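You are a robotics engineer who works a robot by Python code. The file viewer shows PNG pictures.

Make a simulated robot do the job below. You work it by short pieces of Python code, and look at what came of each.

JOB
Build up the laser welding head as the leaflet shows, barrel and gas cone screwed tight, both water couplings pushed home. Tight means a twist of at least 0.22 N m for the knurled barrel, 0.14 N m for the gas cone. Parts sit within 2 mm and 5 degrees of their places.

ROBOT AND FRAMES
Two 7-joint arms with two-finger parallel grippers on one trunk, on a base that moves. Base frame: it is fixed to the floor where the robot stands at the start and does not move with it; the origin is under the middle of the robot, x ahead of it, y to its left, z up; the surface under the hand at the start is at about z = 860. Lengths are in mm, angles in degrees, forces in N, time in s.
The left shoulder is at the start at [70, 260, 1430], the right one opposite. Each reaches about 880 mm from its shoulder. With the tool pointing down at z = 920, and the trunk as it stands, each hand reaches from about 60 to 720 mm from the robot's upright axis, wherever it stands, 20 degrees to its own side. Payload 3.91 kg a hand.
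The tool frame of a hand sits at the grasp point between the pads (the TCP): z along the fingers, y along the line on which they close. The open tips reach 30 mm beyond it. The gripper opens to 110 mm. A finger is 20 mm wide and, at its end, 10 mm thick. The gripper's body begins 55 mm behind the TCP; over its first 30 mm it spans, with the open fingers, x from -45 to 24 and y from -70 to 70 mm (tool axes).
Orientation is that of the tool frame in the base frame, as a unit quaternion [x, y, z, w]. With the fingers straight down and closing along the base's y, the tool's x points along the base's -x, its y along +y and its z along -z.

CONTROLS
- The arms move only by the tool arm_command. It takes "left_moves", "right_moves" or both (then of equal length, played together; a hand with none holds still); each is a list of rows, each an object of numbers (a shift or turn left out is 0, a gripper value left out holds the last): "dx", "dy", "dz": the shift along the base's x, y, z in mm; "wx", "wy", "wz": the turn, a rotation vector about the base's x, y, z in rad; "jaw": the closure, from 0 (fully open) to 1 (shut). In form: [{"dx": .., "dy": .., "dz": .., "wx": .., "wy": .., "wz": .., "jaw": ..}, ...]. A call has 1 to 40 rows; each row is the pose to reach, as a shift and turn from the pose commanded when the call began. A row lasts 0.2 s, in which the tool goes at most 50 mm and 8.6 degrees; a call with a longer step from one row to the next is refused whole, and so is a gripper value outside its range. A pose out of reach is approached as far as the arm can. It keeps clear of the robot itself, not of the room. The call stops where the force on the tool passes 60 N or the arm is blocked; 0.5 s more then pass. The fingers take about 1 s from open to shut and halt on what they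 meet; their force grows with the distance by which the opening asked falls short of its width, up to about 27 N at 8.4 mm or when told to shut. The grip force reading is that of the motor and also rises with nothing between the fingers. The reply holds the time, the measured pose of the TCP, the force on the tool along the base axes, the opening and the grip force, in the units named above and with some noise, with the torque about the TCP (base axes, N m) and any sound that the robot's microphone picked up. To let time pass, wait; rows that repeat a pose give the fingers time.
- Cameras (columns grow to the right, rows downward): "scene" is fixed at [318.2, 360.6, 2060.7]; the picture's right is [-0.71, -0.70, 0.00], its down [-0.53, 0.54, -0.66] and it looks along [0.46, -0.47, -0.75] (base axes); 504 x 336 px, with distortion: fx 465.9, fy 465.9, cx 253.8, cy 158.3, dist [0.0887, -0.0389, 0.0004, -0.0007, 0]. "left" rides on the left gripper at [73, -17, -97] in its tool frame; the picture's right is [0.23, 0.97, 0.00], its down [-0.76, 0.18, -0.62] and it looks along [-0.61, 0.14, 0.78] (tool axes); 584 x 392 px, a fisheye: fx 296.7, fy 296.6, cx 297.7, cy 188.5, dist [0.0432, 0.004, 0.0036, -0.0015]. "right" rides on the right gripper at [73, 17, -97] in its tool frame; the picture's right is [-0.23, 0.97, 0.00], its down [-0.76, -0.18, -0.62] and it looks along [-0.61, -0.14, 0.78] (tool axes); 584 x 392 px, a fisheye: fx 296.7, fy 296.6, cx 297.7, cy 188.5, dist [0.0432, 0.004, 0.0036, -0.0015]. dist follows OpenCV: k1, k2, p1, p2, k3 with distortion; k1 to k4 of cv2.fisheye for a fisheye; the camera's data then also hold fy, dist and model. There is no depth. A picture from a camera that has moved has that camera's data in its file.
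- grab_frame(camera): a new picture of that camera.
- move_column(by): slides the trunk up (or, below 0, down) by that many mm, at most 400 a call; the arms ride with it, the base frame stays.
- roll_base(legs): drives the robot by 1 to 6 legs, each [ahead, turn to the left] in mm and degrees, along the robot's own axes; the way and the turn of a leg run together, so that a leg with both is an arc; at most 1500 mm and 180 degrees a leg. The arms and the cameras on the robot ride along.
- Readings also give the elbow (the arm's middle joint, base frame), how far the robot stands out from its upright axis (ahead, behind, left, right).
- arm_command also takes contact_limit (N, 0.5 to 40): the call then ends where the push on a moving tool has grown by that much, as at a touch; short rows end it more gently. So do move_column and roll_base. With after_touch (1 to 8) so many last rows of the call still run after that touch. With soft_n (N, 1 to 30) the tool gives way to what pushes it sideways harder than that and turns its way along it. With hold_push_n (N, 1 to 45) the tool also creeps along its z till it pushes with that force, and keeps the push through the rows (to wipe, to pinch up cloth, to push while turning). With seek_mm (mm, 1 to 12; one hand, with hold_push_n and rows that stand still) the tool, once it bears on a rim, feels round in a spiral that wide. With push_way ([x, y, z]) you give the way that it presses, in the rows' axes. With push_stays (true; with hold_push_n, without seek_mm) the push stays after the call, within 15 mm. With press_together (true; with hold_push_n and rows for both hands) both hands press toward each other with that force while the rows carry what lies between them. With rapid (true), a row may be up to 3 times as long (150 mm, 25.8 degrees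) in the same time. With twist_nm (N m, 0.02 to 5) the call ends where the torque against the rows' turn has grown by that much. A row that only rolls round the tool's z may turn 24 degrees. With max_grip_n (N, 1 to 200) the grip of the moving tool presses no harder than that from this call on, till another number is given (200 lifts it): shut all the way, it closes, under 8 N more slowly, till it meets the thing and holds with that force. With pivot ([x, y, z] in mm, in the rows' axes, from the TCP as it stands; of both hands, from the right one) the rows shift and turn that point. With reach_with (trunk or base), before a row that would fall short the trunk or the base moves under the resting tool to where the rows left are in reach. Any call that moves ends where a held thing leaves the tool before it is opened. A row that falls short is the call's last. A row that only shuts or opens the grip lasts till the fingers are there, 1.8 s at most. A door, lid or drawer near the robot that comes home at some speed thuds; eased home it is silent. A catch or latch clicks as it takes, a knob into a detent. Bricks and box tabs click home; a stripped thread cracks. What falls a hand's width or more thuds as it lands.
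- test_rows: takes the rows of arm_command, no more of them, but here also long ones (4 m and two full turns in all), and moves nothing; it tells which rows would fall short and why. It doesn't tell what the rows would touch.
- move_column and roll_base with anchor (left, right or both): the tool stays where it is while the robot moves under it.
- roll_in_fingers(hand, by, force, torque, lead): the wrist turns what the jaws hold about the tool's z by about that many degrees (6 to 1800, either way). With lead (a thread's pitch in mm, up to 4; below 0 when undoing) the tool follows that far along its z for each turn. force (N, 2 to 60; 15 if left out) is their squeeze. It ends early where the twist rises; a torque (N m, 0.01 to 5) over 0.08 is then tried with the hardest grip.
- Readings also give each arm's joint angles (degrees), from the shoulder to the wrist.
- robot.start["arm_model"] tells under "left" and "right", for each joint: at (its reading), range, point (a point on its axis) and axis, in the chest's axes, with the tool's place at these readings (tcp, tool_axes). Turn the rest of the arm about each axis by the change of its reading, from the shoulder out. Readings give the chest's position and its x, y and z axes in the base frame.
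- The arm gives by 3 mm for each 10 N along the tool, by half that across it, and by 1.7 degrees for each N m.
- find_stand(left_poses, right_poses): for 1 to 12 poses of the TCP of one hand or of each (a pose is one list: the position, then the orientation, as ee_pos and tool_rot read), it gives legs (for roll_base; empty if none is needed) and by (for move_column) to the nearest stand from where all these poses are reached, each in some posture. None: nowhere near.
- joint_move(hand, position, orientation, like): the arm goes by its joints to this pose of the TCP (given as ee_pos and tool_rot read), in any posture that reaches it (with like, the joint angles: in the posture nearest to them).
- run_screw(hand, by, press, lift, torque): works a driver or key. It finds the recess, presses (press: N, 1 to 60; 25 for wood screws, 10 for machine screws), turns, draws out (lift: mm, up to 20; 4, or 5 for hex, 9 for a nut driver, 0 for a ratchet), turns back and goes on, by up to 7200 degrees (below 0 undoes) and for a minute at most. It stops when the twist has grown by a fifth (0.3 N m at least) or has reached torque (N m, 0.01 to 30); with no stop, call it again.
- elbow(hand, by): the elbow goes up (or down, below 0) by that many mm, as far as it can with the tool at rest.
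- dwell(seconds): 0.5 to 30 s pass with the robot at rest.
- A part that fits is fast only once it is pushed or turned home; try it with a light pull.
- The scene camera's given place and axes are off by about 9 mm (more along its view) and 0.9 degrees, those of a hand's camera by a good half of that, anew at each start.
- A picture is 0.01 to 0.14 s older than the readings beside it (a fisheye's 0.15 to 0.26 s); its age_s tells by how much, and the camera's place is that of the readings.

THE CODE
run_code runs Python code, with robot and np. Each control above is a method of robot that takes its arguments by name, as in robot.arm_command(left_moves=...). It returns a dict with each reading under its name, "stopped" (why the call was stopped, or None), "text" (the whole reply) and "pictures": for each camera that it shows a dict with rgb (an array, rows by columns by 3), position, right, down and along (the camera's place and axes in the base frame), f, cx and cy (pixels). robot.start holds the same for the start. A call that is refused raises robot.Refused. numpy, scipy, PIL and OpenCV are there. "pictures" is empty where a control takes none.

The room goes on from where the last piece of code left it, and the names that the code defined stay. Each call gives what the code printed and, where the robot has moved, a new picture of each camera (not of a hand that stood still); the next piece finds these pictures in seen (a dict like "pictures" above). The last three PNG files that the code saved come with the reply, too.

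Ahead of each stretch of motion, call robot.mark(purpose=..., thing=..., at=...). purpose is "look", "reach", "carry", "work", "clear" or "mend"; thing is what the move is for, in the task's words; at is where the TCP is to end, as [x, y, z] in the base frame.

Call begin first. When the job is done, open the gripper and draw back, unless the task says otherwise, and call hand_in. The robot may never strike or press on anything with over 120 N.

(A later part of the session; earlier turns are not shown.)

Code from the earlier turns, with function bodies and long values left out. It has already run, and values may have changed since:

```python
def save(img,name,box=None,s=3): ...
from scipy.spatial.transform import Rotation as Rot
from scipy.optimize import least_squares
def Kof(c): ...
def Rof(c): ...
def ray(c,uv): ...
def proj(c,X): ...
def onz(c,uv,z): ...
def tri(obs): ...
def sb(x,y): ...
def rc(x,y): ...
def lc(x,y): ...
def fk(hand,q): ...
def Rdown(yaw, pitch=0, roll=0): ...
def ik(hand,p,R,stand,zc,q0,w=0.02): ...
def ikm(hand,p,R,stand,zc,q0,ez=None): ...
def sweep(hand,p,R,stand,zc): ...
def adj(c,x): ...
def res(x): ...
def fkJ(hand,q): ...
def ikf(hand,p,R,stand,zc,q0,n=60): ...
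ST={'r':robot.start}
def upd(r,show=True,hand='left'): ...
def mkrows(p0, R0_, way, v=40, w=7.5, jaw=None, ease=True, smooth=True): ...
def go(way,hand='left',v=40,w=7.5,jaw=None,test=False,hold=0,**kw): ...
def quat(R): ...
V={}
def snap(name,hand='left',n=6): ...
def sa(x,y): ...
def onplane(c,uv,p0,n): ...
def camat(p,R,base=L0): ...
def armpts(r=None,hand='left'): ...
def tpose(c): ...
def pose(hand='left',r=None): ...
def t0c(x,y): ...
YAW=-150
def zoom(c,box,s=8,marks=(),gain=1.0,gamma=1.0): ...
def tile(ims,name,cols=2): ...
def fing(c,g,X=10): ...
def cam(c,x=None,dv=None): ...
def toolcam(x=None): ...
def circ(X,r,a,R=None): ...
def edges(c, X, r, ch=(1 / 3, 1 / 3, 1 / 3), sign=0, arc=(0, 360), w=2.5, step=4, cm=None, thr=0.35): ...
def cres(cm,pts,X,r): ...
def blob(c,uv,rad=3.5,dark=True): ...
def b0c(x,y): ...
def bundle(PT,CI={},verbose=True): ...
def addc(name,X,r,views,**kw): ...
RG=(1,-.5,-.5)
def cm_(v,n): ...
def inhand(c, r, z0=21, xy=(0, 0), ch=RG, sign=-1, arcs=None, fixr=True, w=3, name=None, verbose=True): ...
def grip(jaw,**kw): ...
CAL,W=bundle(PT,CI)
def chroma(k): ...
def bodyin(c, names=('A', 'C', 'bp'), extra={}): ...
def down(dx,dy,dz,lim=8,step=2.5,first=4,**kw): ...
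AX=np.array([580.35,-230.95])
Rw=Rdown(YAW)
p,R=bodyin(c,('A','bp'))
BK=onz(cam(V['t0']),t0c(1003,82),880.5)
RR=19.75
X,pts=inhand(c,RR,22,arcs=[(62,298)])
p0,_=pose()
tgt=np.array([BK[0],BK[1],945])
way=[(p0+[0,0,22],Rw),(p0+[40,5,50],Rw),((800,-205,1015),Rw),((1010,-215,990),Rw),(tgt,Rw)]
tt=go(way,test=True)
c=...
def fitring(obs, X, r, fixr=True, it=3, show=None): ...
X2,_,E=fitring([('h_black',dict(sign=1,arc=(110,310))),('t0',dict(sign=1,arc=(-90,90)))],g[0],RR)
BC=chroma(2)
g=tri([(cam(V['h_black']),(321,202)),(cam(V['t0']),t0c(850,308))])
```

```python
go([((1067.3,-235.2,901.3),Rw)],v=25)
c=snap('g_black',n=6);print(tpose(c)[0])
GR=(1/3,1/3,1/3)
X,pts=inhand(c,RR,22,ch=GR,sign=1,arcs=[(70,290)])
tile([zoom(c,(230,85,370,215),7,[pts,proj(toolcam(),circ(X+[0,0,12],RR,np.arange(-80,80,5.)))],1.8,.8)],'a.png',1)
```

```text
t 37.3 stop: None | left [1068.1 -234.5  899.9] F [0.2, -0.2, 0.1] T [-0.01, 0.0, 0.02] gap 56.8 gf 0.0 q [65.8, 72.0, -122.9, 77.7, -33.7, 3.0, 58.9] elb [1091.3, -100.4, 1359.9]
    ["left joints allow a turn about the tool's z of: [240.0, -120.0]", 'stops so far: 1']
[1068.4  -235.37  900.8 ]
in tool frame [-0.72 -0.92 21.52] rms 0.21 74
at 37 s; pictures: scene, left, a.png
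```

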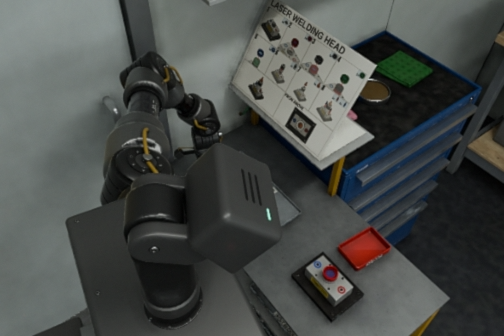

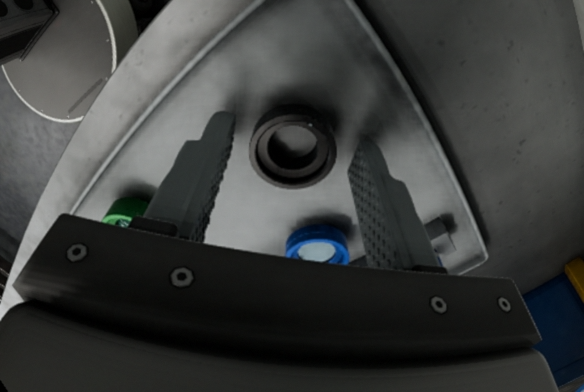

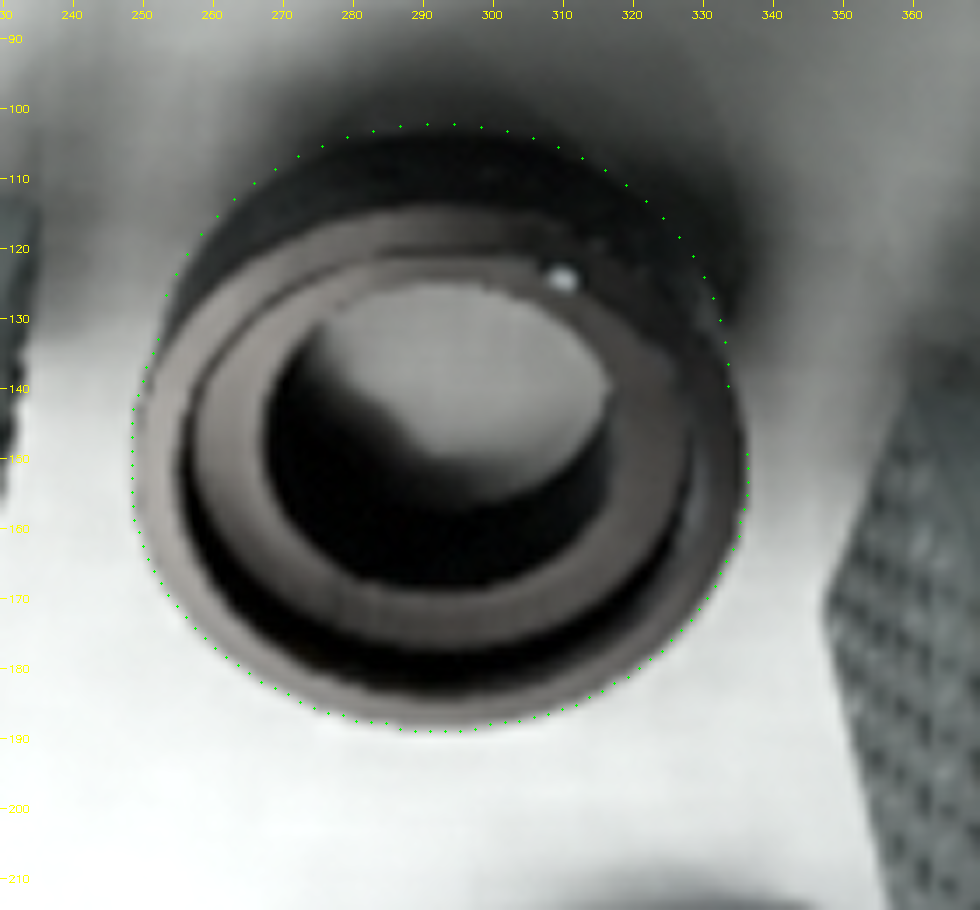

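```python
def inhand_z(c,r,z,xy,ch,sign,arcs):
    tc=toolcam();X=np.array([xy[0],xy[1],z],float)
    for it in range(3):
        pts=np.vstack([edges(c,X,r,ch,sign,a,3 if it<1 else 2,3,cm=tc) for a in arcs])
        s=least_squares(lambda x:cres(tc,pts,np.r_[x,z],r),X[:2],loss='soft_l1',f_scale=.3);X=np.r_[s.x,z]
    print('in tool frame (z held)',X,'rms',s.fun.std().round(2),len(pts));return X,pts
def carry_ring(name,label,X,ch,sign,topz,h,mid):
    r=grip(1.0,max_grip_n=20)
    if not 35<r['left_finger_gap']<42: return
    c=snap('c_'+name,n=4);X,pts=inhand_z(c,RR,X[2],(X[0],0.4),ch,sign,[(125,235)])
    p0,_=pose();tgt=np.r_[AX,topz+h+4.5+10]-Rw@X
    robot.mark(purpose='carry',thing=label,at=[float(v) for v in tgt-[0,0,14.5]])
    go([(p0+[0,0,25],Rw)]+[(m,Rw) for m in mid(p0,tgt)]+[((tgt[0]+100,tgt[1]+3,tgt[2]+14),Rw),((tgt[0]+22,tgt[1],tgt[2]+9),Rw),(tgt,Rw)],v=36)
    c=snap('p_'+name,n=8);X,pts=inhand_z(c,RR,X[2],X[:2],ch,sign,[(125,235)])
    p,R=bodyin(c,('A','bp'));top=p+R@X;print('ring top',top,'off',top[:2]-AX)
    cm=cam(dict(c,tp=(p,R)))
    tile([zoom(c,(200,20,400,210),6,[pts,proj(cm,circ(np.r_[AX,topz],RR,np.arange(-70,130,4.))),proj(cm,np.array([W[n] for n in('rp','bp','A','B','C','D')]))],1.4,.8)],'a.png',1)
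    return X,top
out=carry_ring('black','black spacer ring',np.array([-0.8,-0.9,21.7]),GR,1,941.5,11,lambda p0,t:[p0+[-40,8,75],(880,-220,t[2]+15)])
```

```text
t 39.0 stop: None | left [1067.9 -234.9  900.2] F [-0.2, -0.1, 0.9] T [0.01, 0.02, 0.03] gap 38.8 gf 16.3 q [65.8, 72.0, -122.9, 77.6, -33.8, 3.1, 58.9] elb [1090.3, -100.5, 1356.3]
    ["left joints allow a turn about the tool's z of: [240.0, -120.0]", 'stops so far: 1']
in tool frame (z held) [-2.22  0.08 21.7 ] rms 0.18 37
t 42.9 stop: None | left [ 583.1 -227.3  987.9] F [-0.5, 0.2, 0.2] T [-0.02, 0.02, -0.01] gap 38.8 gf 16.5 q [78.7, 22.8, -109.6, 96.1, -67.1, -12.7, 121.3] elb [797.3, -240.8, 1350.1]
    ["left joints allow a turn about the tool's z of: [300.0, -50.0]", 'stops so far: 1']
in tool frame (z held) [-2.12  0.16 21.7 ] rms 0.22 33
view shift [ 0.71  1.39  0.91  0.   -0.01 -0.01] res 0.06963240932509507
ring top [ 581.25 -228.06  967.84] off [0.9  2.89]
at 43 s; pictures: scene, left, a.png
```

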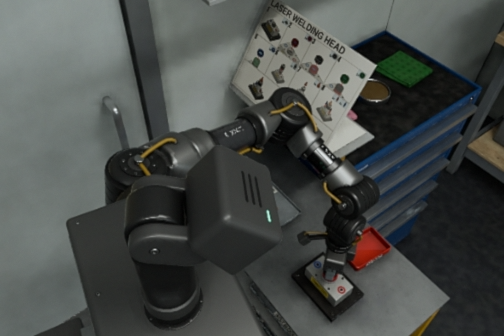

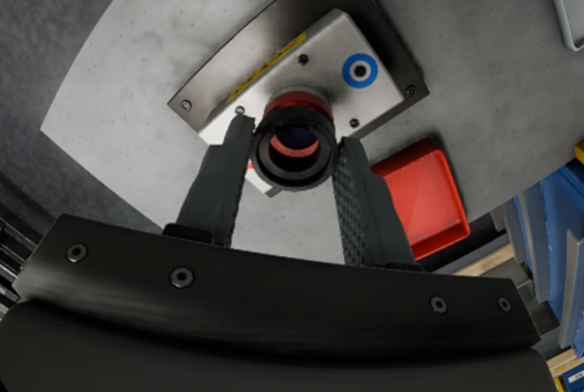

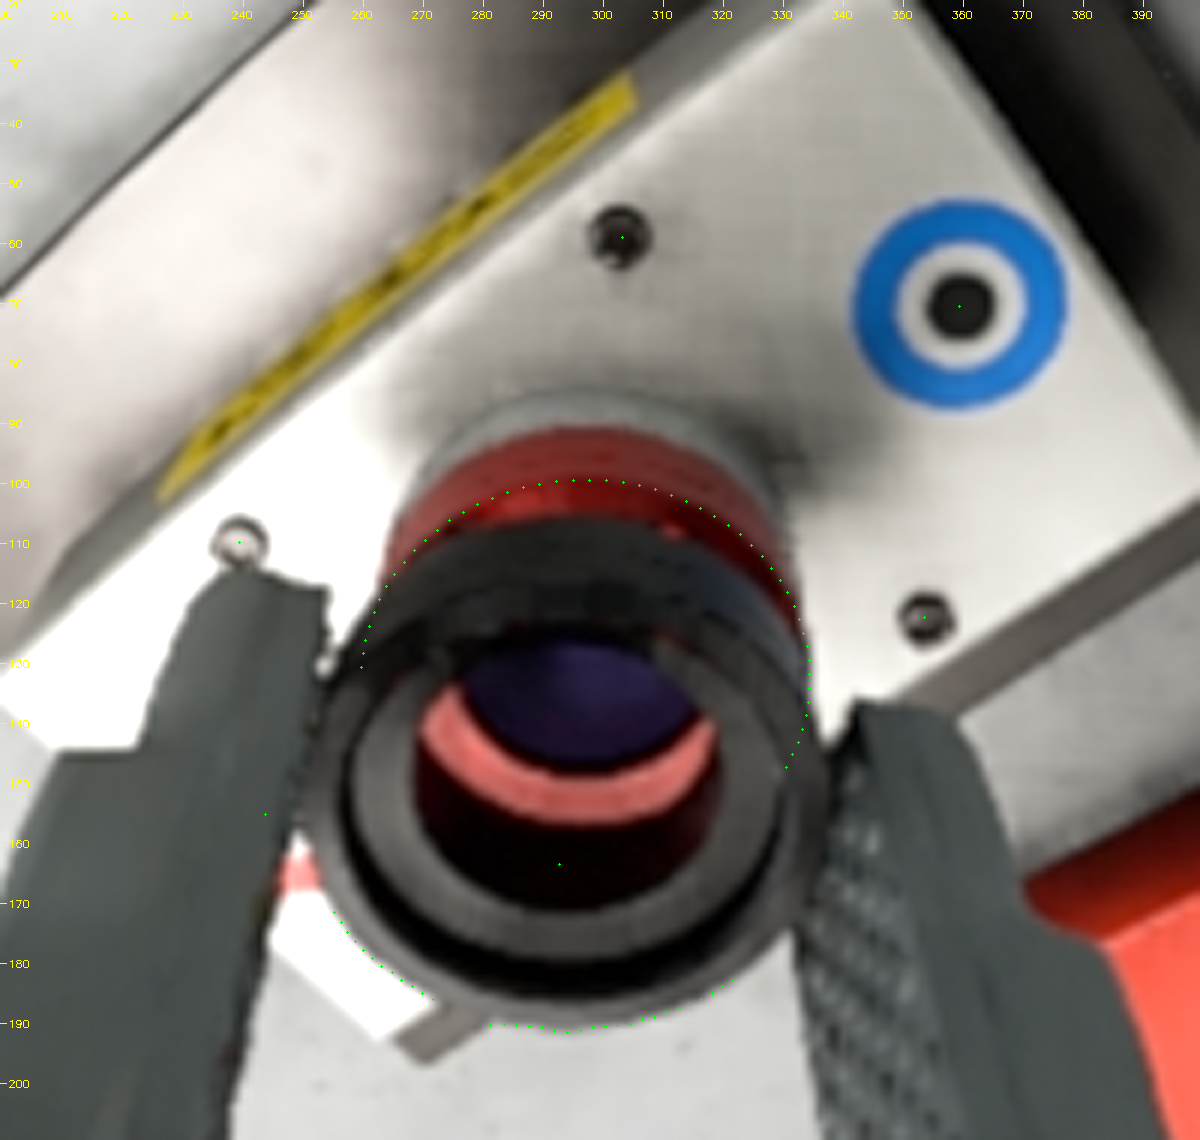

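```python
tc=toolcam()
def getE(c,X,specs,w=2.2):
    return [edges(c,X+[0,0,dz],r,ch,sg,arc,w,3,cm=tc) for (r,dz,ch,sg,arc) in specs]
Xg=np.array([-0.72,-0.92,21.52])
specs=[[RR,0,GR,1,(125,235)],[16.4,0,GR,1,(80,280)],[11.9,4.5,GR,1,(70,290)]]
E=getE(V['g_black'],Xg,specs,3)
for sp,e in list(zip(specs,E))[1:]:
    s=least_squares(lambda x:cres(tc,e,Xg+[0,0,x[1]],x[0]),sp[:2],loss='soft_l1',f_scale=.3);sp[0],sp[1]=s.x;print(s.x,s.fun.std(),len(e))
for v in ('g_black','c_black','p_black'):
    X=np.array([-1.5,0.1,21.]) if v!='g_black' else Xg
    for it in range(3):
        E=getE(V[v],X,specs)
        s=least_squares(lambda x:np.concatenate([cres(tc,e,x+[0,0,sp[1]],sp[0]) for sp,e in zip(specs,E)]),X,loss='soft_l1',f_scale=.2);X=s.x
    print(v,X,s.fun.std())
# lower edge of the flange, near side
for v,Xv,ch,sg in (('g_black',Xg,GR,1),('p_black',X,RG,1)):
    e=edges(V[v],Xv+[0,0,10.5],RR,ch,sg,(-55,-10) if v=='g_black' else (-40,40),3,3,cm=tc)
    print(v,least_squares(lambda z:cres(tc,e,Xv+[0,0,z[0]],RR),[10.]).x)
tile([zoom(V[v],(240,90,350,200),7,E if v=='p_black' else [],1.8,.8) for v in('g_black','c_black','p_black')],'a.png',2)
```

```text
[16.56 -0.75] 0.6963537688606719 67
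[11.67  4.71] 0.31735770391898255 74
g_black [-0.87 -0.93 21.72] 0.46576581467452616
c_black [-0.92 -0.18 20.09] 0.5185819742349947
p_black [-0.29 -0.23 19.32] 0.42155465655566293
g_black [10.92]
p_black [10.46]
at 43 s; pictures: a.png
```

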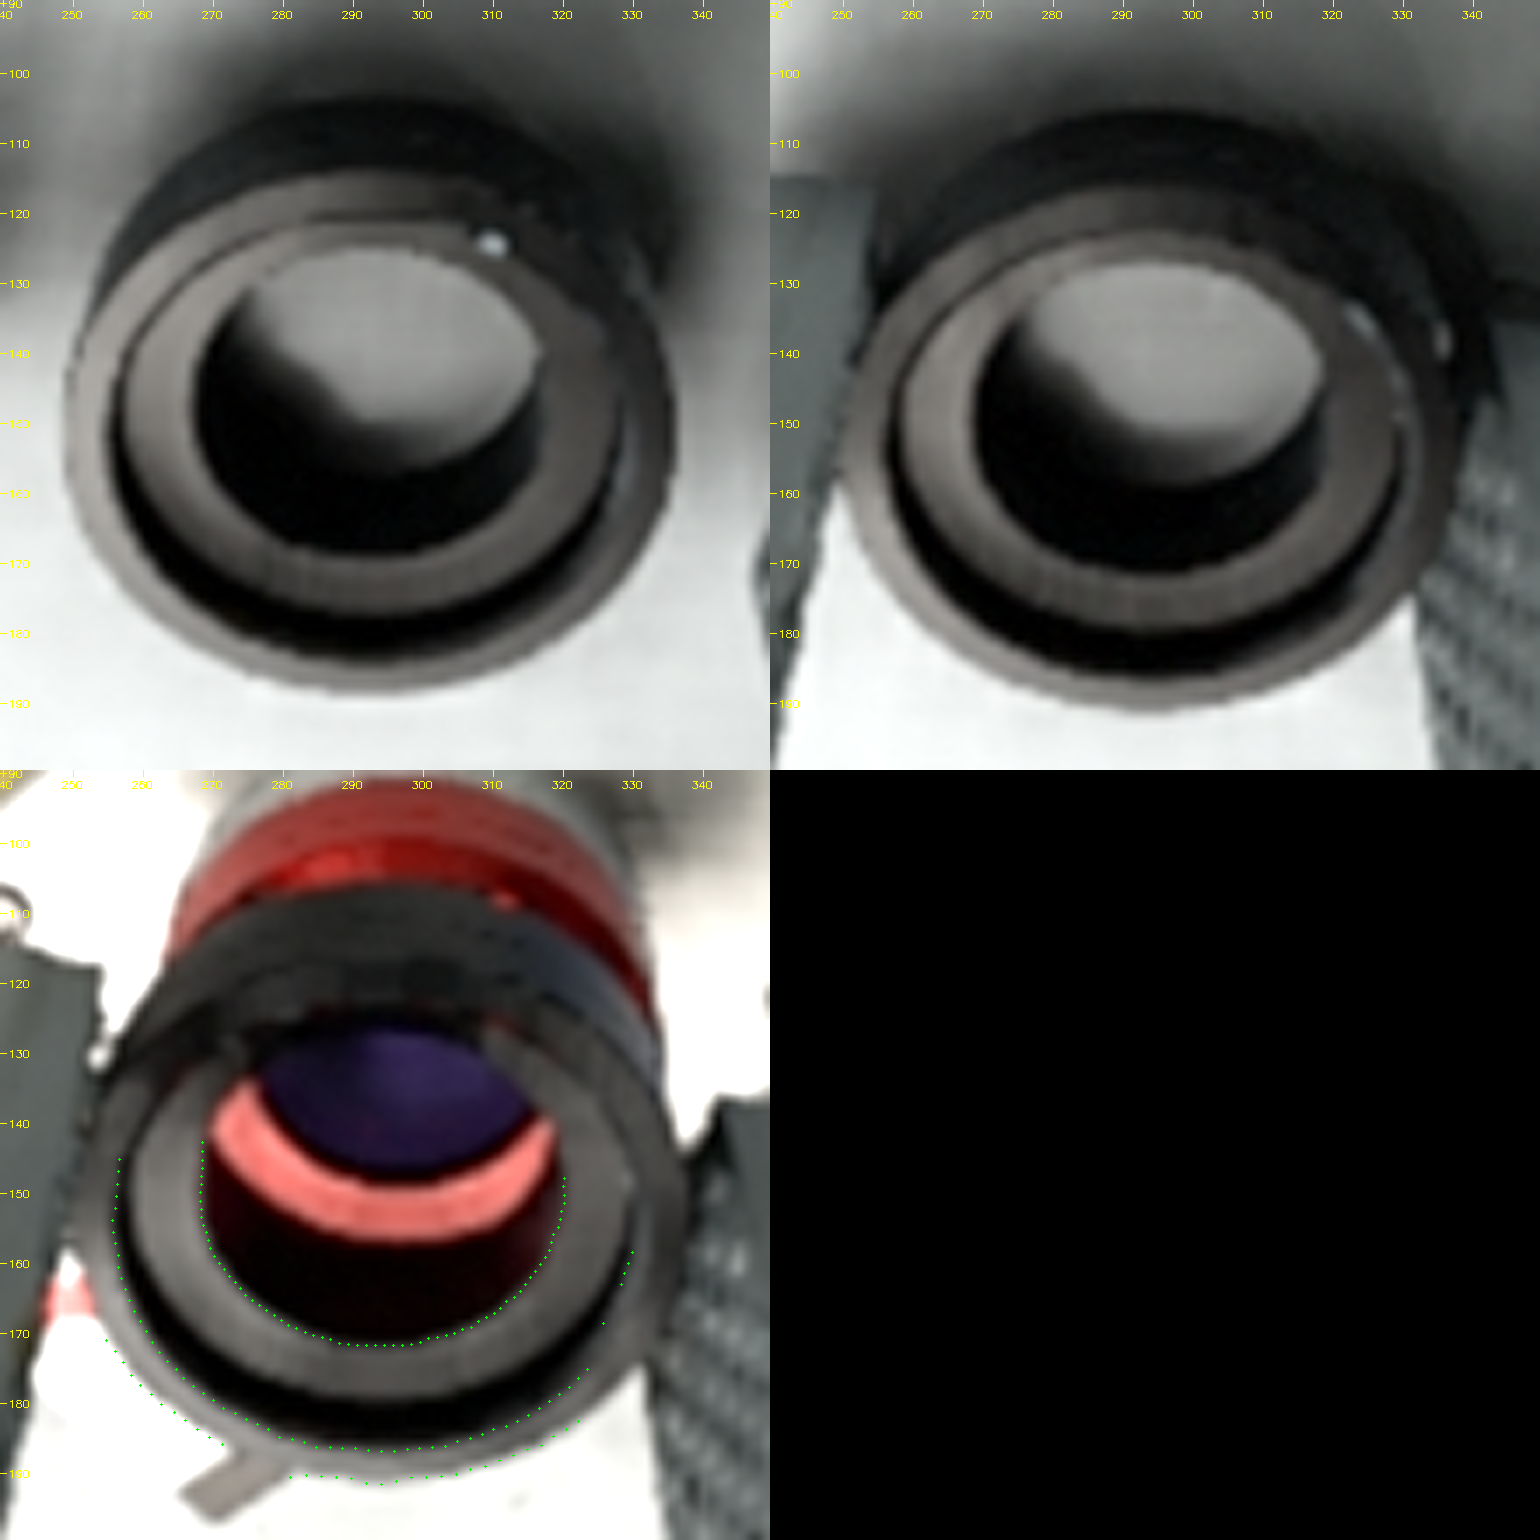

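```python
def seatview(name,X,ch,sign,zs):
    c=snap(name,n=6);p,R=bodyin(c,('A','bp'));X2,pts=inhand_z(c,RR,X[2],X[:2],ch,sign,[(125,235)]);print('ring top',p+R@X2)
    cm=cam(dict(c,tp=(p,R)))
    tile([zoom(c,(225,70,365,205),8,[pts]+[proj(cm,circ(np.r_[AX,z],RR,np.arange(-60,120,5.))) for z in zs],1.5,.8)],'a.png',1)
z0=ST['r']['left_ee_pos'][2]
r=down(-1.4,-3.3,22,first=3);print('went',z0-r['left_ee_pos'][2])
seatview('s_black',np.array([-1.4,0,20.8]),GR,1,(927.5,941.5,952.3))
```

```text
t 45.0 stop: stopped in row 8 (left hand): the force on the tool changed by as much as was asked; the commanded pose now lies on the row's line, as far along as the tool got | left [ 580.8 -231.1  976.4] F [2.2, 1.4, 0.0] T [0.03, -0.06, -0.01] gap 38.8 gf 16.5 q [77.3, 22.2, -109.8, 93.1, -66.1, -12.8, 119.1] elb [790.8, -237.6, 1342.6]
    ["left joints allow a turn about the tool's z of: [300.0, -60.0]", 'stops so far: 1', "stopped in row 8 (left hand): the force on the tool changed by as much as was asked; the commanded pose now lies on the row's line, as far along as the tool got"]
went 11.5
view shift [-0.34  0.99 -0.28  0.01  0.    0.01] res 0.012635465530053125
in tool frame (z held) [-1.4   0.07 20.8 ] rms 0.2 33
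ring top [ 579.81 -231.48  954.44]
at 45 s; pictures: scene, left, a.png
```

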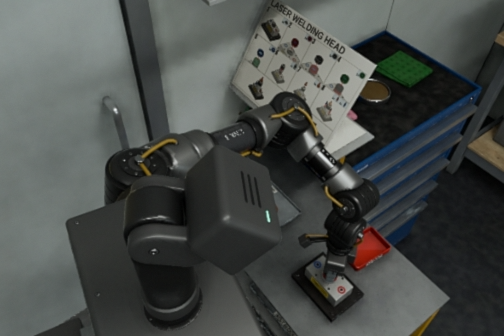

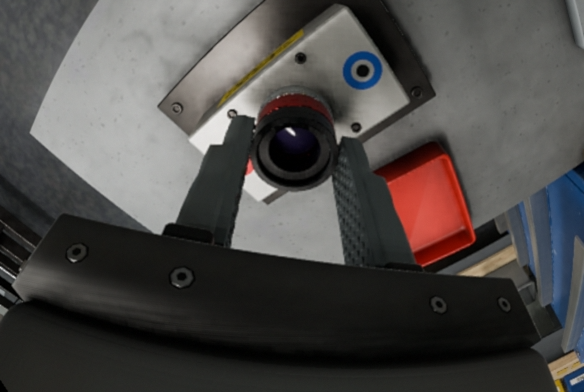

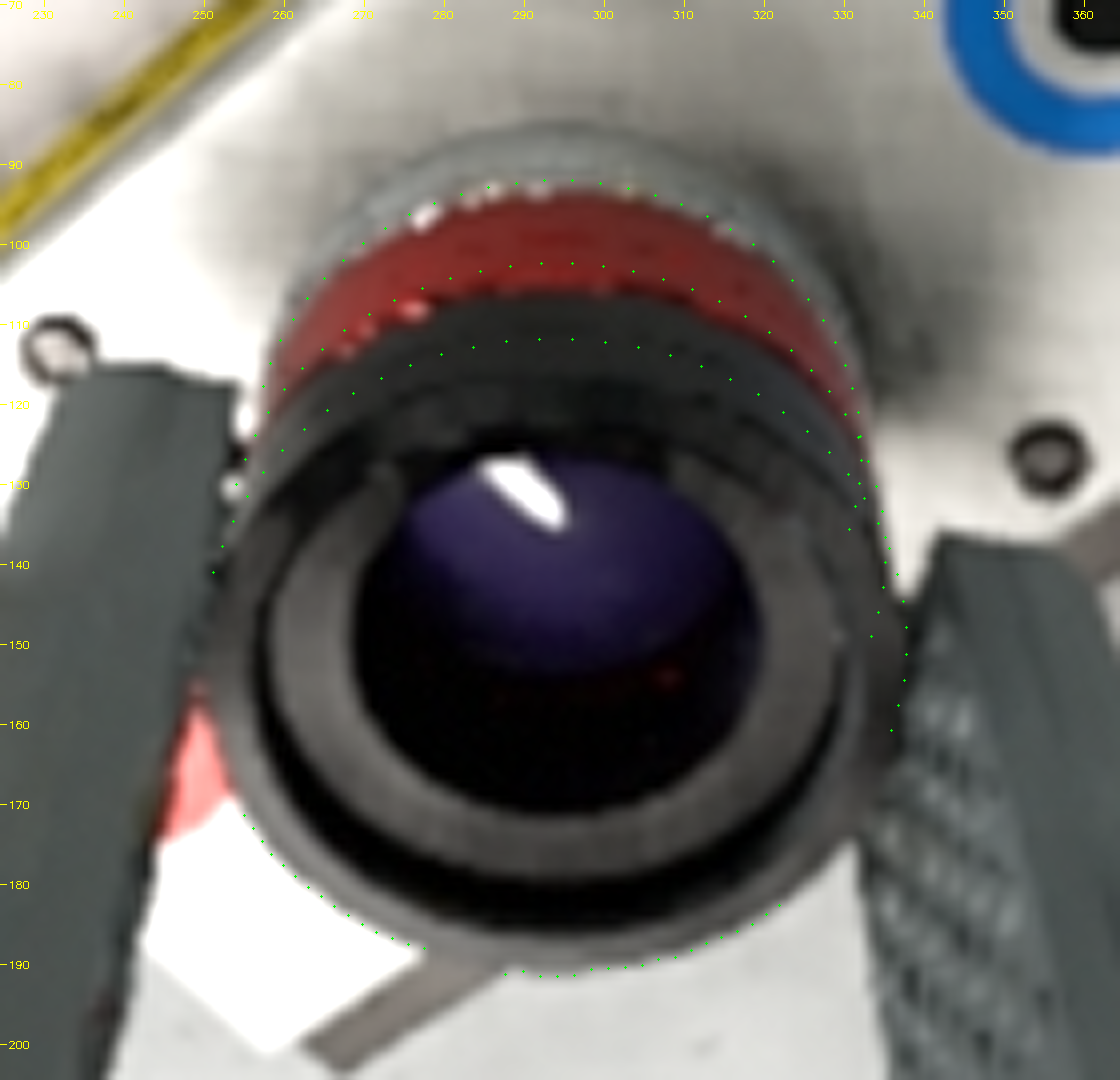

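```python
rows=[dict(dx=.6,dy=.4,dz=-1.7),dict(dx=.6,dy=.4,dz=-3.4),dict(dx=.6,dy=.4,dz=-3.4)]
r=upd(robot.arm_command(left_moves=rows))
seatview('s2_black',np.array([-1.4,0,20.8]),GR,1,(927.5,941.5,952.3))
```

```text
t 45.7 stop: None | left [ 580.8 -231.   976.3] F [2.1, -0.1, 7.1] T [0.07, -0.06, 0.01] gap 38.8 gf 15.7 q [77.2, 22.2, -109.8, 93.2, -66.0, -13.0, 119.0] elb [794.5, -236.8, 1340.0]
    ["left joints allow a turn about the tool's z of: [300.0, -60.0]", 'stops so far: 1']
view shift [-0.4   1.27 -1.08  0.    0.   -0.01] res 0.05459840059000243
in tool frame (z held) [-1.39  0.07 20.8 ] rms 0.3 34
ring top [ 579.93 -231.32  954.79]
at 46 s; pictures: scene, a.png
```

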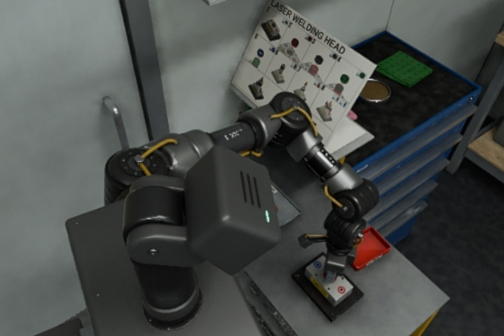

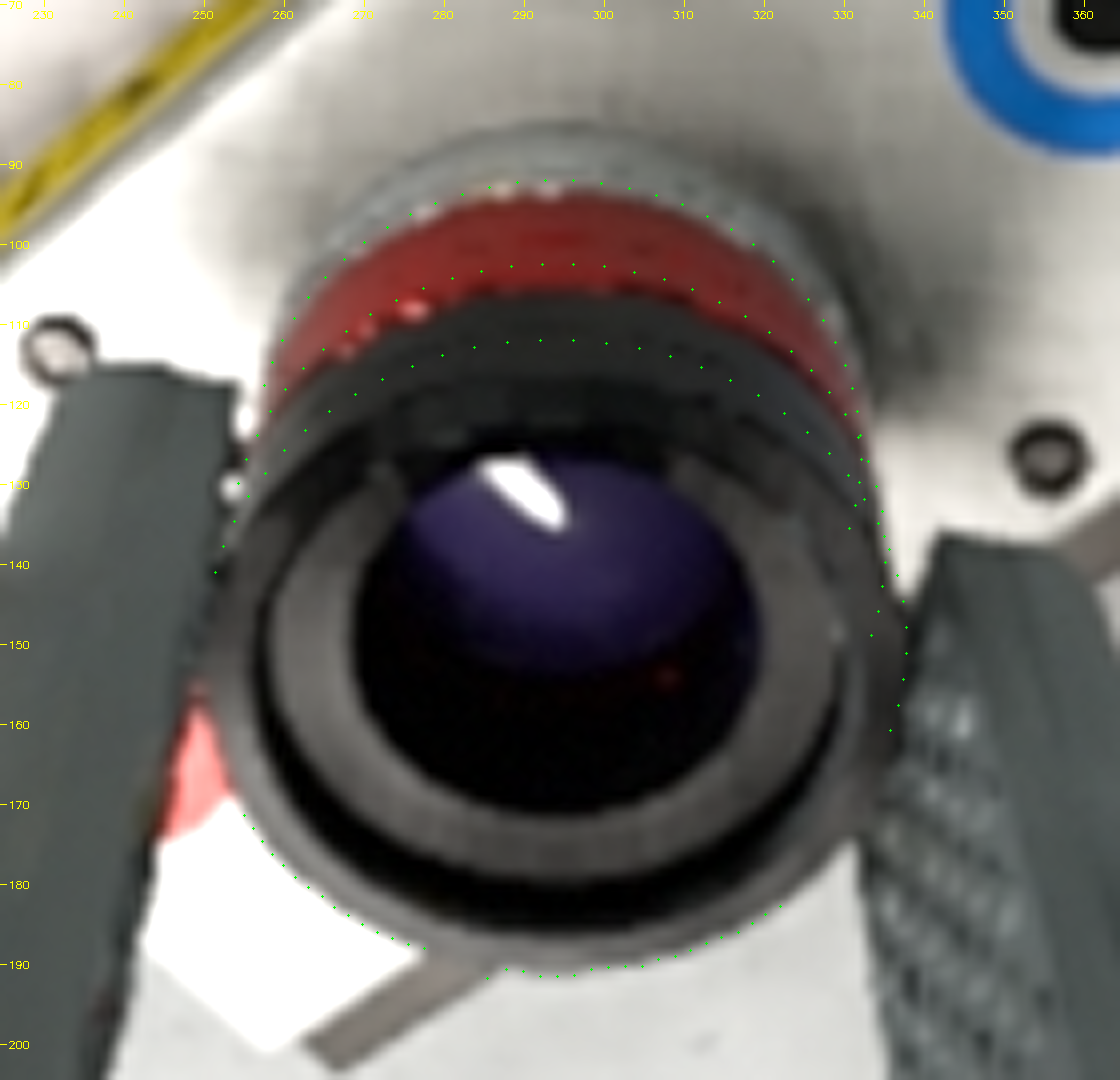

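```python
robot.mark(purpose='clear',thing='black spacer ring',at=[581,-231,1005])
r=upd(robot.arm_command(left_moves=[dict(dz=1.5,jaw=0.48)]*4))
c=snap('o_black',n=6);p,R=bodyin(c,('A','bp'));X,pts=inhand(c,RR,22,ch=GR,sign=1,arcs=[(70,290)]);print(p+R@X)
cm=cam(dict(c,tp=(p,R)))
tile([zoom(c,(225,70,365,205),8,[pts]+[proj(cm,circ(np.r_[AX,z],RR,np.arange(-60,120,5.))) for z in (927.5,941.5,952.3)],1.5,.8)],'a.png',1)
GC=chroma(1)
print(tri([(cam(V['h_black']),(157,177)),(cam(V['t0']),(350,-9))]),onz(cam(V['t0']),(350,10.5),881))
```

```text
t 47.3 stop: None | left [ 581.2 -230.6  976.1] F [0.7, 0.3, 0.3] T [-0.02, -0.01, 0.01] gap 56.8 gf 0.2 q [77.2, 22.3, -109.8, 93.5, -66.1, -13.3, 119.2] elb [794.5, -236.8, 1340.0]
    ["left joints allow a turn about the tool's z of: [300.0, -60.0]", 'stops so far: 1']
view shift [-0.84  0.99 -3.2   0.01  0.02 -0.  ] res 0.1365116058864828
in tool frame [ 1.62  0.18 18.77] rms 0.77 54
[ 582.58 -229.86  954.41]
(array([ 958.22, -197.87,  874.55]), [2.360474195865423, 2.360474195865489]) [ 955.17 -219.4   881.  ]
at 47 s; pictures: scene, left, a.png
```

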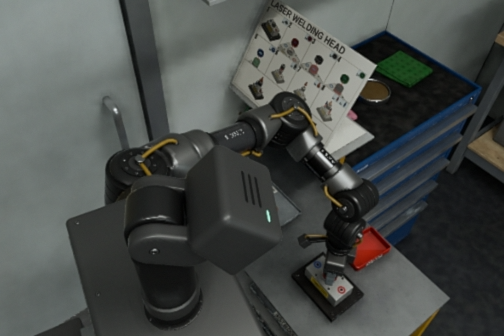

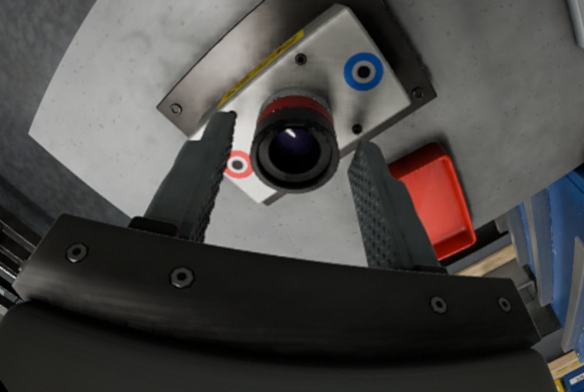

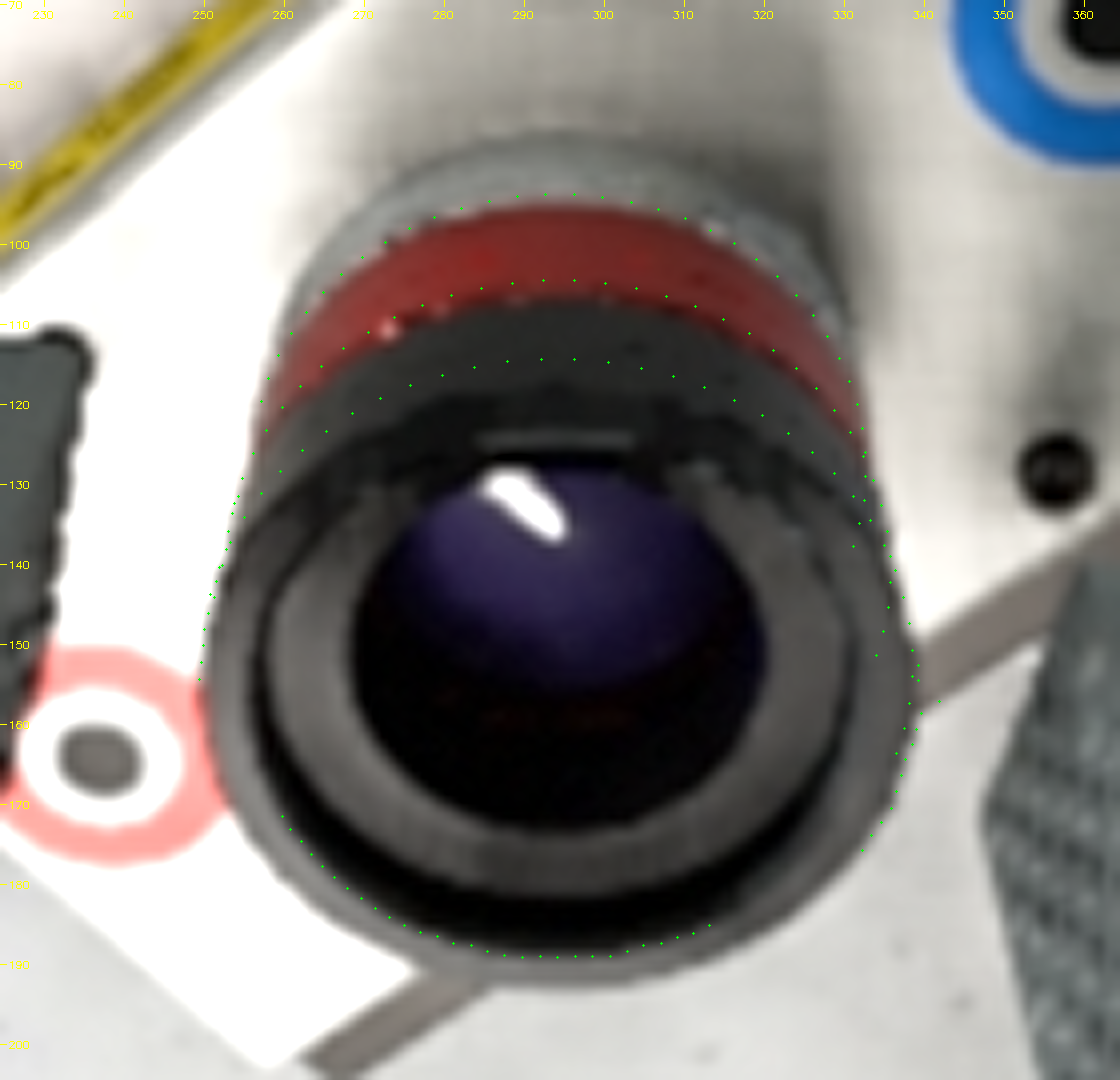

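```python
def portE(c,n,cm=None,r=None,w=2.5,which='o'):
    X=W[n][:3];r=r or (10.6 if which=='o' else 6.4)
    ch=BC if n[0]=='b' else RG
    e=edges(c,X,r,ch,-1 if which=='o' else 1,(0,360),w,5,cm=cm,thr=.5)
    if len(e)<8: return e
    cm=cm or cam(c)
    for i in range(2):
        s=least_squares(lambda x:cres(cm,e,np.r_[x[:2],X[2]],x[2]),[X[0],X[1],r],loss='cauchy',f_scale=.2);e=e[np.abs(s.fun)<.45]
    return e
def bodyin2(c,ports=('bp','rp'),screws=('A','C'),verbose=True):
    d=np.zeros(6)
    for it in range(3):
        cm=cam(c,dv=d);E=[]
        for n in ports:
            for wh in 'oi':
                e=portE(c,n,cm,PR[wh],3.2 if it==0 else 2,wh)
                if len(e)>15: E.append((n,PR[wh],e))
        ob={}
        for n in screws:
            e=edges(c,W[n],PR['s'],GR,1,(0,360),2.5,10,cm=cm,thr=.5);E.append((n,PR['s'],e))
        s=least_squares(lambda d:np.r_[np.concatenate([cres(cam(c,dv=d),e,W[n][:3],r)/(.2 if n in ports else .4)*np.sqrt(8/len(e)) for n,r,e in E]),d/np.array([1.5,1.5,1.5,.1,.1,.15])],d,loss='soft_l1');d=s.x
    p,R=c['tp'];p=p+d[:3];R=Rot.from_rotvec(np.radians(d[3:])).as_matrix()@R
    if verbose: print('view shift',d,[(n,len(e),round(float(cres(cam(c,dv=d),e,W[n][:3],r).mean()),2)) for n,r,e in E])
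    return p,R
# radii from the well-fitted view p_red
c=V['p_red'];cm=cam(c);PR={}
for wh in 'oi':
    e=portE(c,'bp',which=wh);s=least_squares(lambda x:cres(cm,e,np.r_[x[:2],W['bp'][2]],x[2]),[625,-237,10]);PR[wh]=s.x[2];print(wh,s.x,len(e))
for n in 'AC':
    e=edges(c,W[n],3.2,GR,1,(0,360),2.5,10);s=least_squares(lambda x:cres(cm,e,np.r_[x[:2],W[n][2]],x[2]),[W[n][0],W[n][1],3]);print(n,s.x,W[n]);PR['s']=s.x[2]
for v,ports in (('p_red',('bp',)),('o_red',('bp','rp')),('p_black',('bp',)),('s2_black',('bp',)),('o_black',('bp','rp'))):
    p,R=bodyin2(V[v],ports,('A','C') if v not in('o_red',) else ('A',));V[v]['bp_']=(p,R);print(v,p)
p,R=V['o_red']['bp_'];X,pts=inhand(V['o_red'],RR,22,arcs=[(62,298)]);print('red',p+R@X)
p,R=V['o_black']['bp_'];X,pts=inhand(V['o_black'],RR,20,(-1.8,0.2),ch=GR,sign=1,arcs=[(75,285)],w=2);print('black',p+R@X)
```

```text
o [ 625.11 -237.28   10.34] 72
i [ 625.1  -237.32    6.11] 72
A [ 607.61 -209.55    3.01] [ 607.86 -209.86  917.3 ]
C [ 600.69 -259.23    3.05] [ 600.86 -259.01  916.89]
view shift [-0.05 -0.3  -0.94 -0.   -0.   -0.07] [('bp', 72, 0.11), ('bp', 72, 0.07), ('A', 36, 0.13), ('C', 36, 0.03)]
p_red [ 581.47 -231.18  978.46]
view shift [ 0.52  0.6  -0.55 -0.01  0.07 -0.17] [('bp', 72, 0.03), ('bp', 72, 0.06), ('rp', 55, 0.09), ('rp', 72, 0.06), ('A', 33, -0.01)]
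o_red [ 581.13 -229.11  963.9 ]
view shift [ 0.54  1.18 -0.05  0.01 -0.01 -0.05] [('bp', 72, 0.12), ('bp', 72, 0.06), ('A', 36, 0.24), ('C', 36, 0.04)]
p_black [ 582.88 -227.15  988.59]
view shift [-0.47  1.01 -2.   -0.    0.01 -0.05] [('bp', 72, 0.07), ('bp', 72, 0.11), ('A', 36, 0.19), ('C', 36, 0.03)]
s2_black [ 581.03 -230.87  974.67]
view shift [-0.82  0.95 -3.41  0.01  0.1  -0.18] [('bp', 72, 0.05), ('bp', 72, 0.09), ('rp', 41, 0.17), ('rp', 58, 0.05), ('A', 36, 0.16), ('C', 36, -0.02)]
o_black [ 581.11 -230.58  972.96]
in tool frame [-1.34  1.31 22.13] rms 0.2 79
red [ 580.46 -230.8   941.77]
in tool frame [-0.87  0.08 18.47] rms 0.2 65
black [ 580.37 -231.04  954.49]
at 47 s; pictures: none, as the robot has not moved
```

```python
cm=cam(V['h_black'])
print(tri([(cam(V['t0']),t0c(1046,605)),(cm,(473,215))]),tri([(cam(V['t0']),t0c(103,606)),(cam(V['L0']),lc(60,438))]))
rim=onz(cm,np.array([(150,112),(200,50),(250,6)]),869);print(rim)
GN,_,E=fitring([('t0',dict(ch=GC,sign=-1,arc=(-150,-50))),('h_black',dict(ch=GC,sign=-1,arc=(110,200)))],(958,-199.5,881),RR)
d=rim[2]-rim[0];d/=np.linalg.norm(d);print('to rim',np.cross(d,GN-rim[0])[2],d)
tile([zoom(V['h_black'],(100,0,300,230),4,[proj(cm,circ(GN,RR,np.arange(0,360,5.))),proj(cm,rim)],1.5,.8)],'a.png',1)
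```

```text
(array([1099.19, -408.06,  873.86]), [0.723361628877558, 0.723361628877354]) (array([ 786.85, -365.12,  869.27]), [0.47879939342630295, 0.4787993934264109])
[[ 997.68 -167.01  869.  ]
 [1052.03 -171.6   869.  ]
 [1089.25 -178.25  869.  ]]
ring [ 956.87 -199.57  882.04] 19.75 rms 0.19 45
to rim -37.29722347807297 [ 0.99 -0.12  0.  ]
at 47 s; pictures: a.png
```

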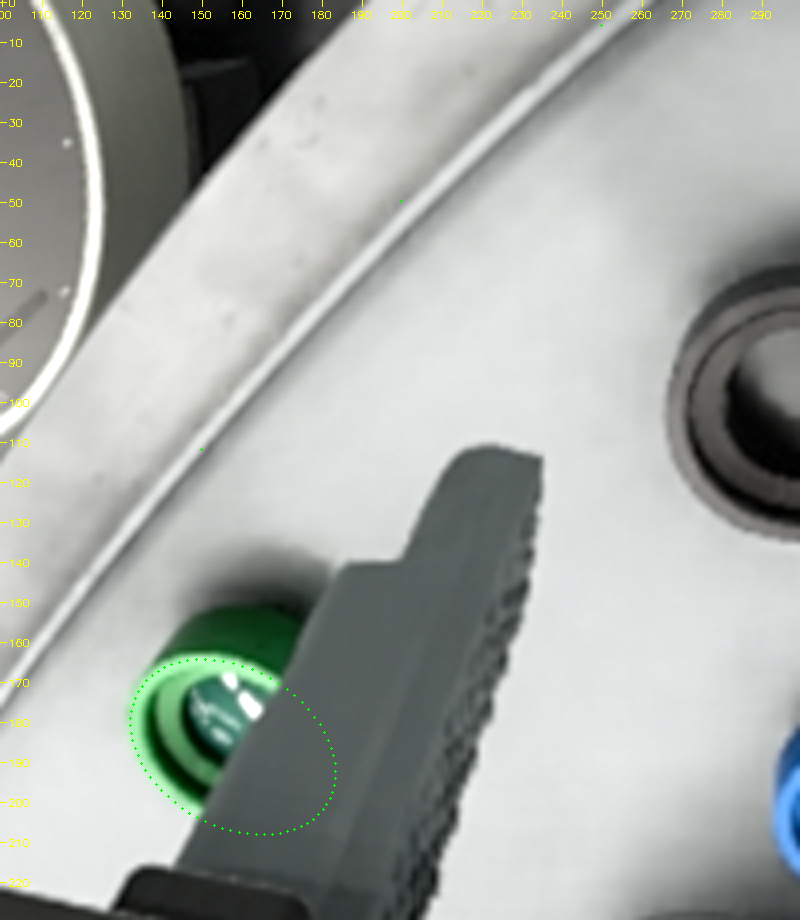

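```python
p0,_=pose();tgt=np.array([GN[0],GN[1],935])
robot.mark(purpose='reach',thing='green lens ring',at=[float(GN[0]),float(GN[1]),904])
p0,R0_=pose()
way=[(p0+[0,0,22],Rw),(p0+[40,5,42],Rw),((800,-205,1005),Rw),((925,-200,975),Rw),(tgt,Rw)]
rows=mkrows(p0,R0_,way,40)
for i,rw in enumerate(rows):
    if i>=3: rw['jaw']=0.535
upd(robot.arm_command(left_moves=rows))
c=snap('h_green',n=6)
GN,_,E=fitring([('h_green',dict(ch=GC,sign=-1,arc=(100,320)))],GN,RR)
tile([zoom(c,(200,30,400,200),5,[proj(cam(c),circ(GN,RR,np.arange(0,360,5.)))],1.3,.8)],'a.png',1)
```

```text
t 50.2 stop: None | left [ 956.7 -199.3  935.7] F [-0.3, -0.1, -0.3] T [-0.01, 0.0, 0.0] gap 51.0 gf 0.0 q [72.4, 73.1, -120.1, 102.6, -44.4, -14.3, 74.2] elb [1093.9, -103.1, 1366.8]
    ["left joints allow a turn about the tool's z of: [250.0, -100.0]", 'stops so far: 1']
ring [ 956.91 -198.88  885.74] 19.75 rms 0.13 55
at 50 s; pictures: scene, left, a.png
```

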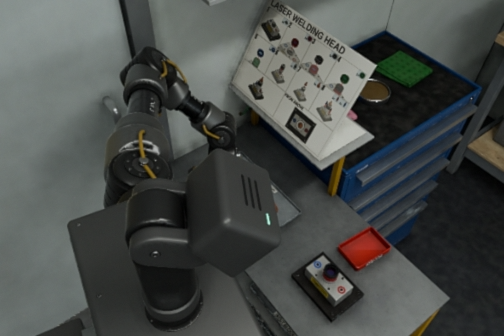

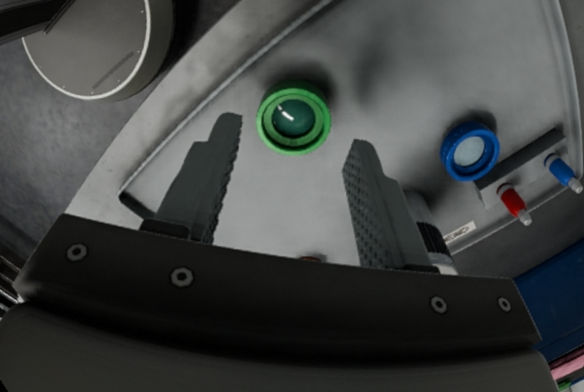

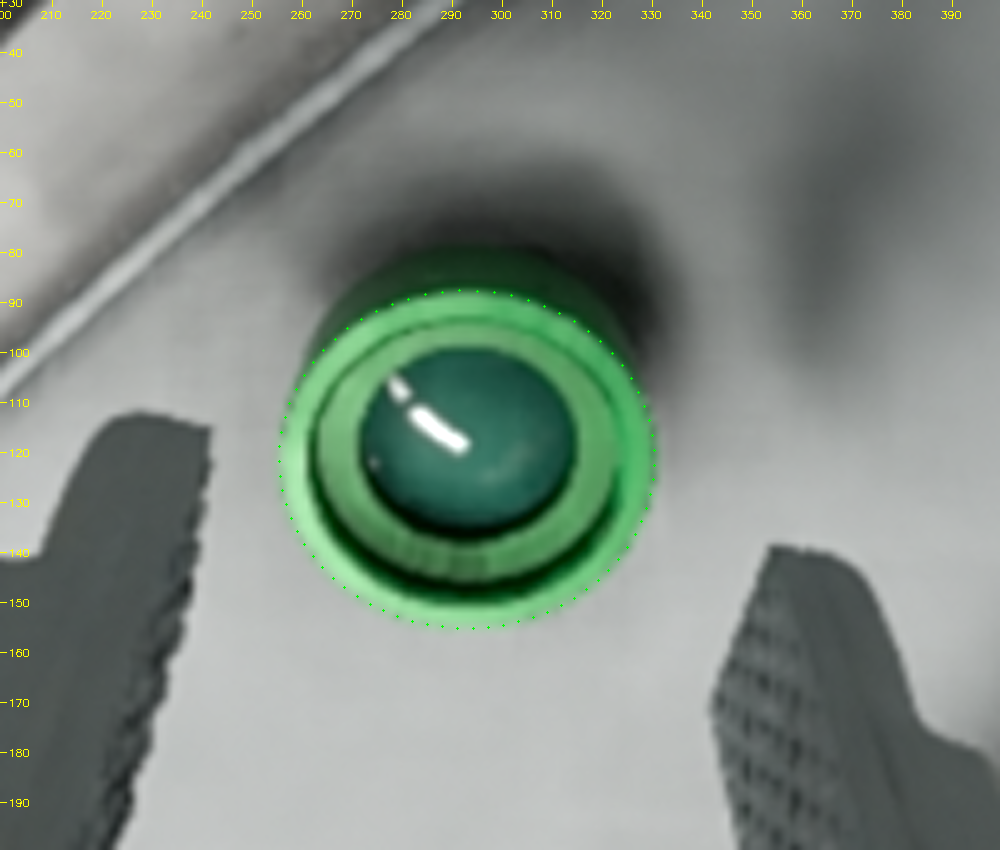

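```python
def bodyin(c,names=None,extra=None):
    return bodyin2(c,('bp',),('A','C'))
go([((956.8,-199.0,905.5),Rw)],v=25)
c=snap('g_green',n=6);print(tpose(c)[0])
X,pts=inhand(c,RR,21,ch=GC,sign=-1,arcs=[(70,290)])
if np.hypot(*X[:2])<3 and 17<X[2]<24:
    out=carry_ring('green','green lens ring',X-[0,0,1.0],GC,-1,954.3,16.5,lambda p0,t:[p0+[-35,0,80],(810,-212,t[2]+15)])
```

```text
t 51.3 stop: None | left [ 956.2 -198.5  903.3] F [-0.2, 0.6, -0.6] T [-0.03, 0.03, -0.03] gap 51.0 gf 0.0 q [67.4, 69.9, -120.4, 98.1, -39.1, -14.0, 72.5] elb [1080.2, -110.1, 1349.5]
    ["left joints allow a turn about the tool's z of: [250.0, -100.0]", 'stops so far: 1']
[ 956.54 -199.48  903.62]
in tool frame [ 0.34  0.32 19.11] rms 0.09 74
t 53.0 stop: None | left [ 956.8 -199.   903.2] F [-0.1, 0.9, 0.0] T [-0.02, 0.0, -0.02] gap 38.9 gf 16.7 q [67.5, 69.9, -120.4, 98.2, -39.3, -14.0, 72.6] elb [1079.2, -111.5, 1350.3]
    ["left joints allow a turn about the tool's z of: [250.0, -100.0]", 'stops so far: 1']
in tool frame (z held) [ 1.45 -0.28 18.11] rms 0.14 37
t 56.3 stop: None | left [ 579.5 -229.7 1001.7] F [-0.1, -0.1, 0.0] T [-0.01, 0.02, 0.01] gap 38.9 gf 16.4 q [80.6, 22.6, -108.9, 97.2, -68.7, -11.3, 122.7] elb [793.4, -242.3, 1359.3]
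    ["left joints allow a turn about the tool's z of: [300.0, -50.0]", 'stops so far: 1']
in tool frame (z held) [ 1.5  -0.32 18.11] rms 0.15 37
view shift [ 0.68 -0.13 -0.7   0.   -0.    0.02] [('bp', 72, 0.12), ('bp', 72, 0.03), ('A', 36, 0.27), ('C', 36, 0.23)]
ring top [ 580.51 -229.42  984.51] off [0.16 1.53]
at 56 s; pictures: scene, left, a.png
```

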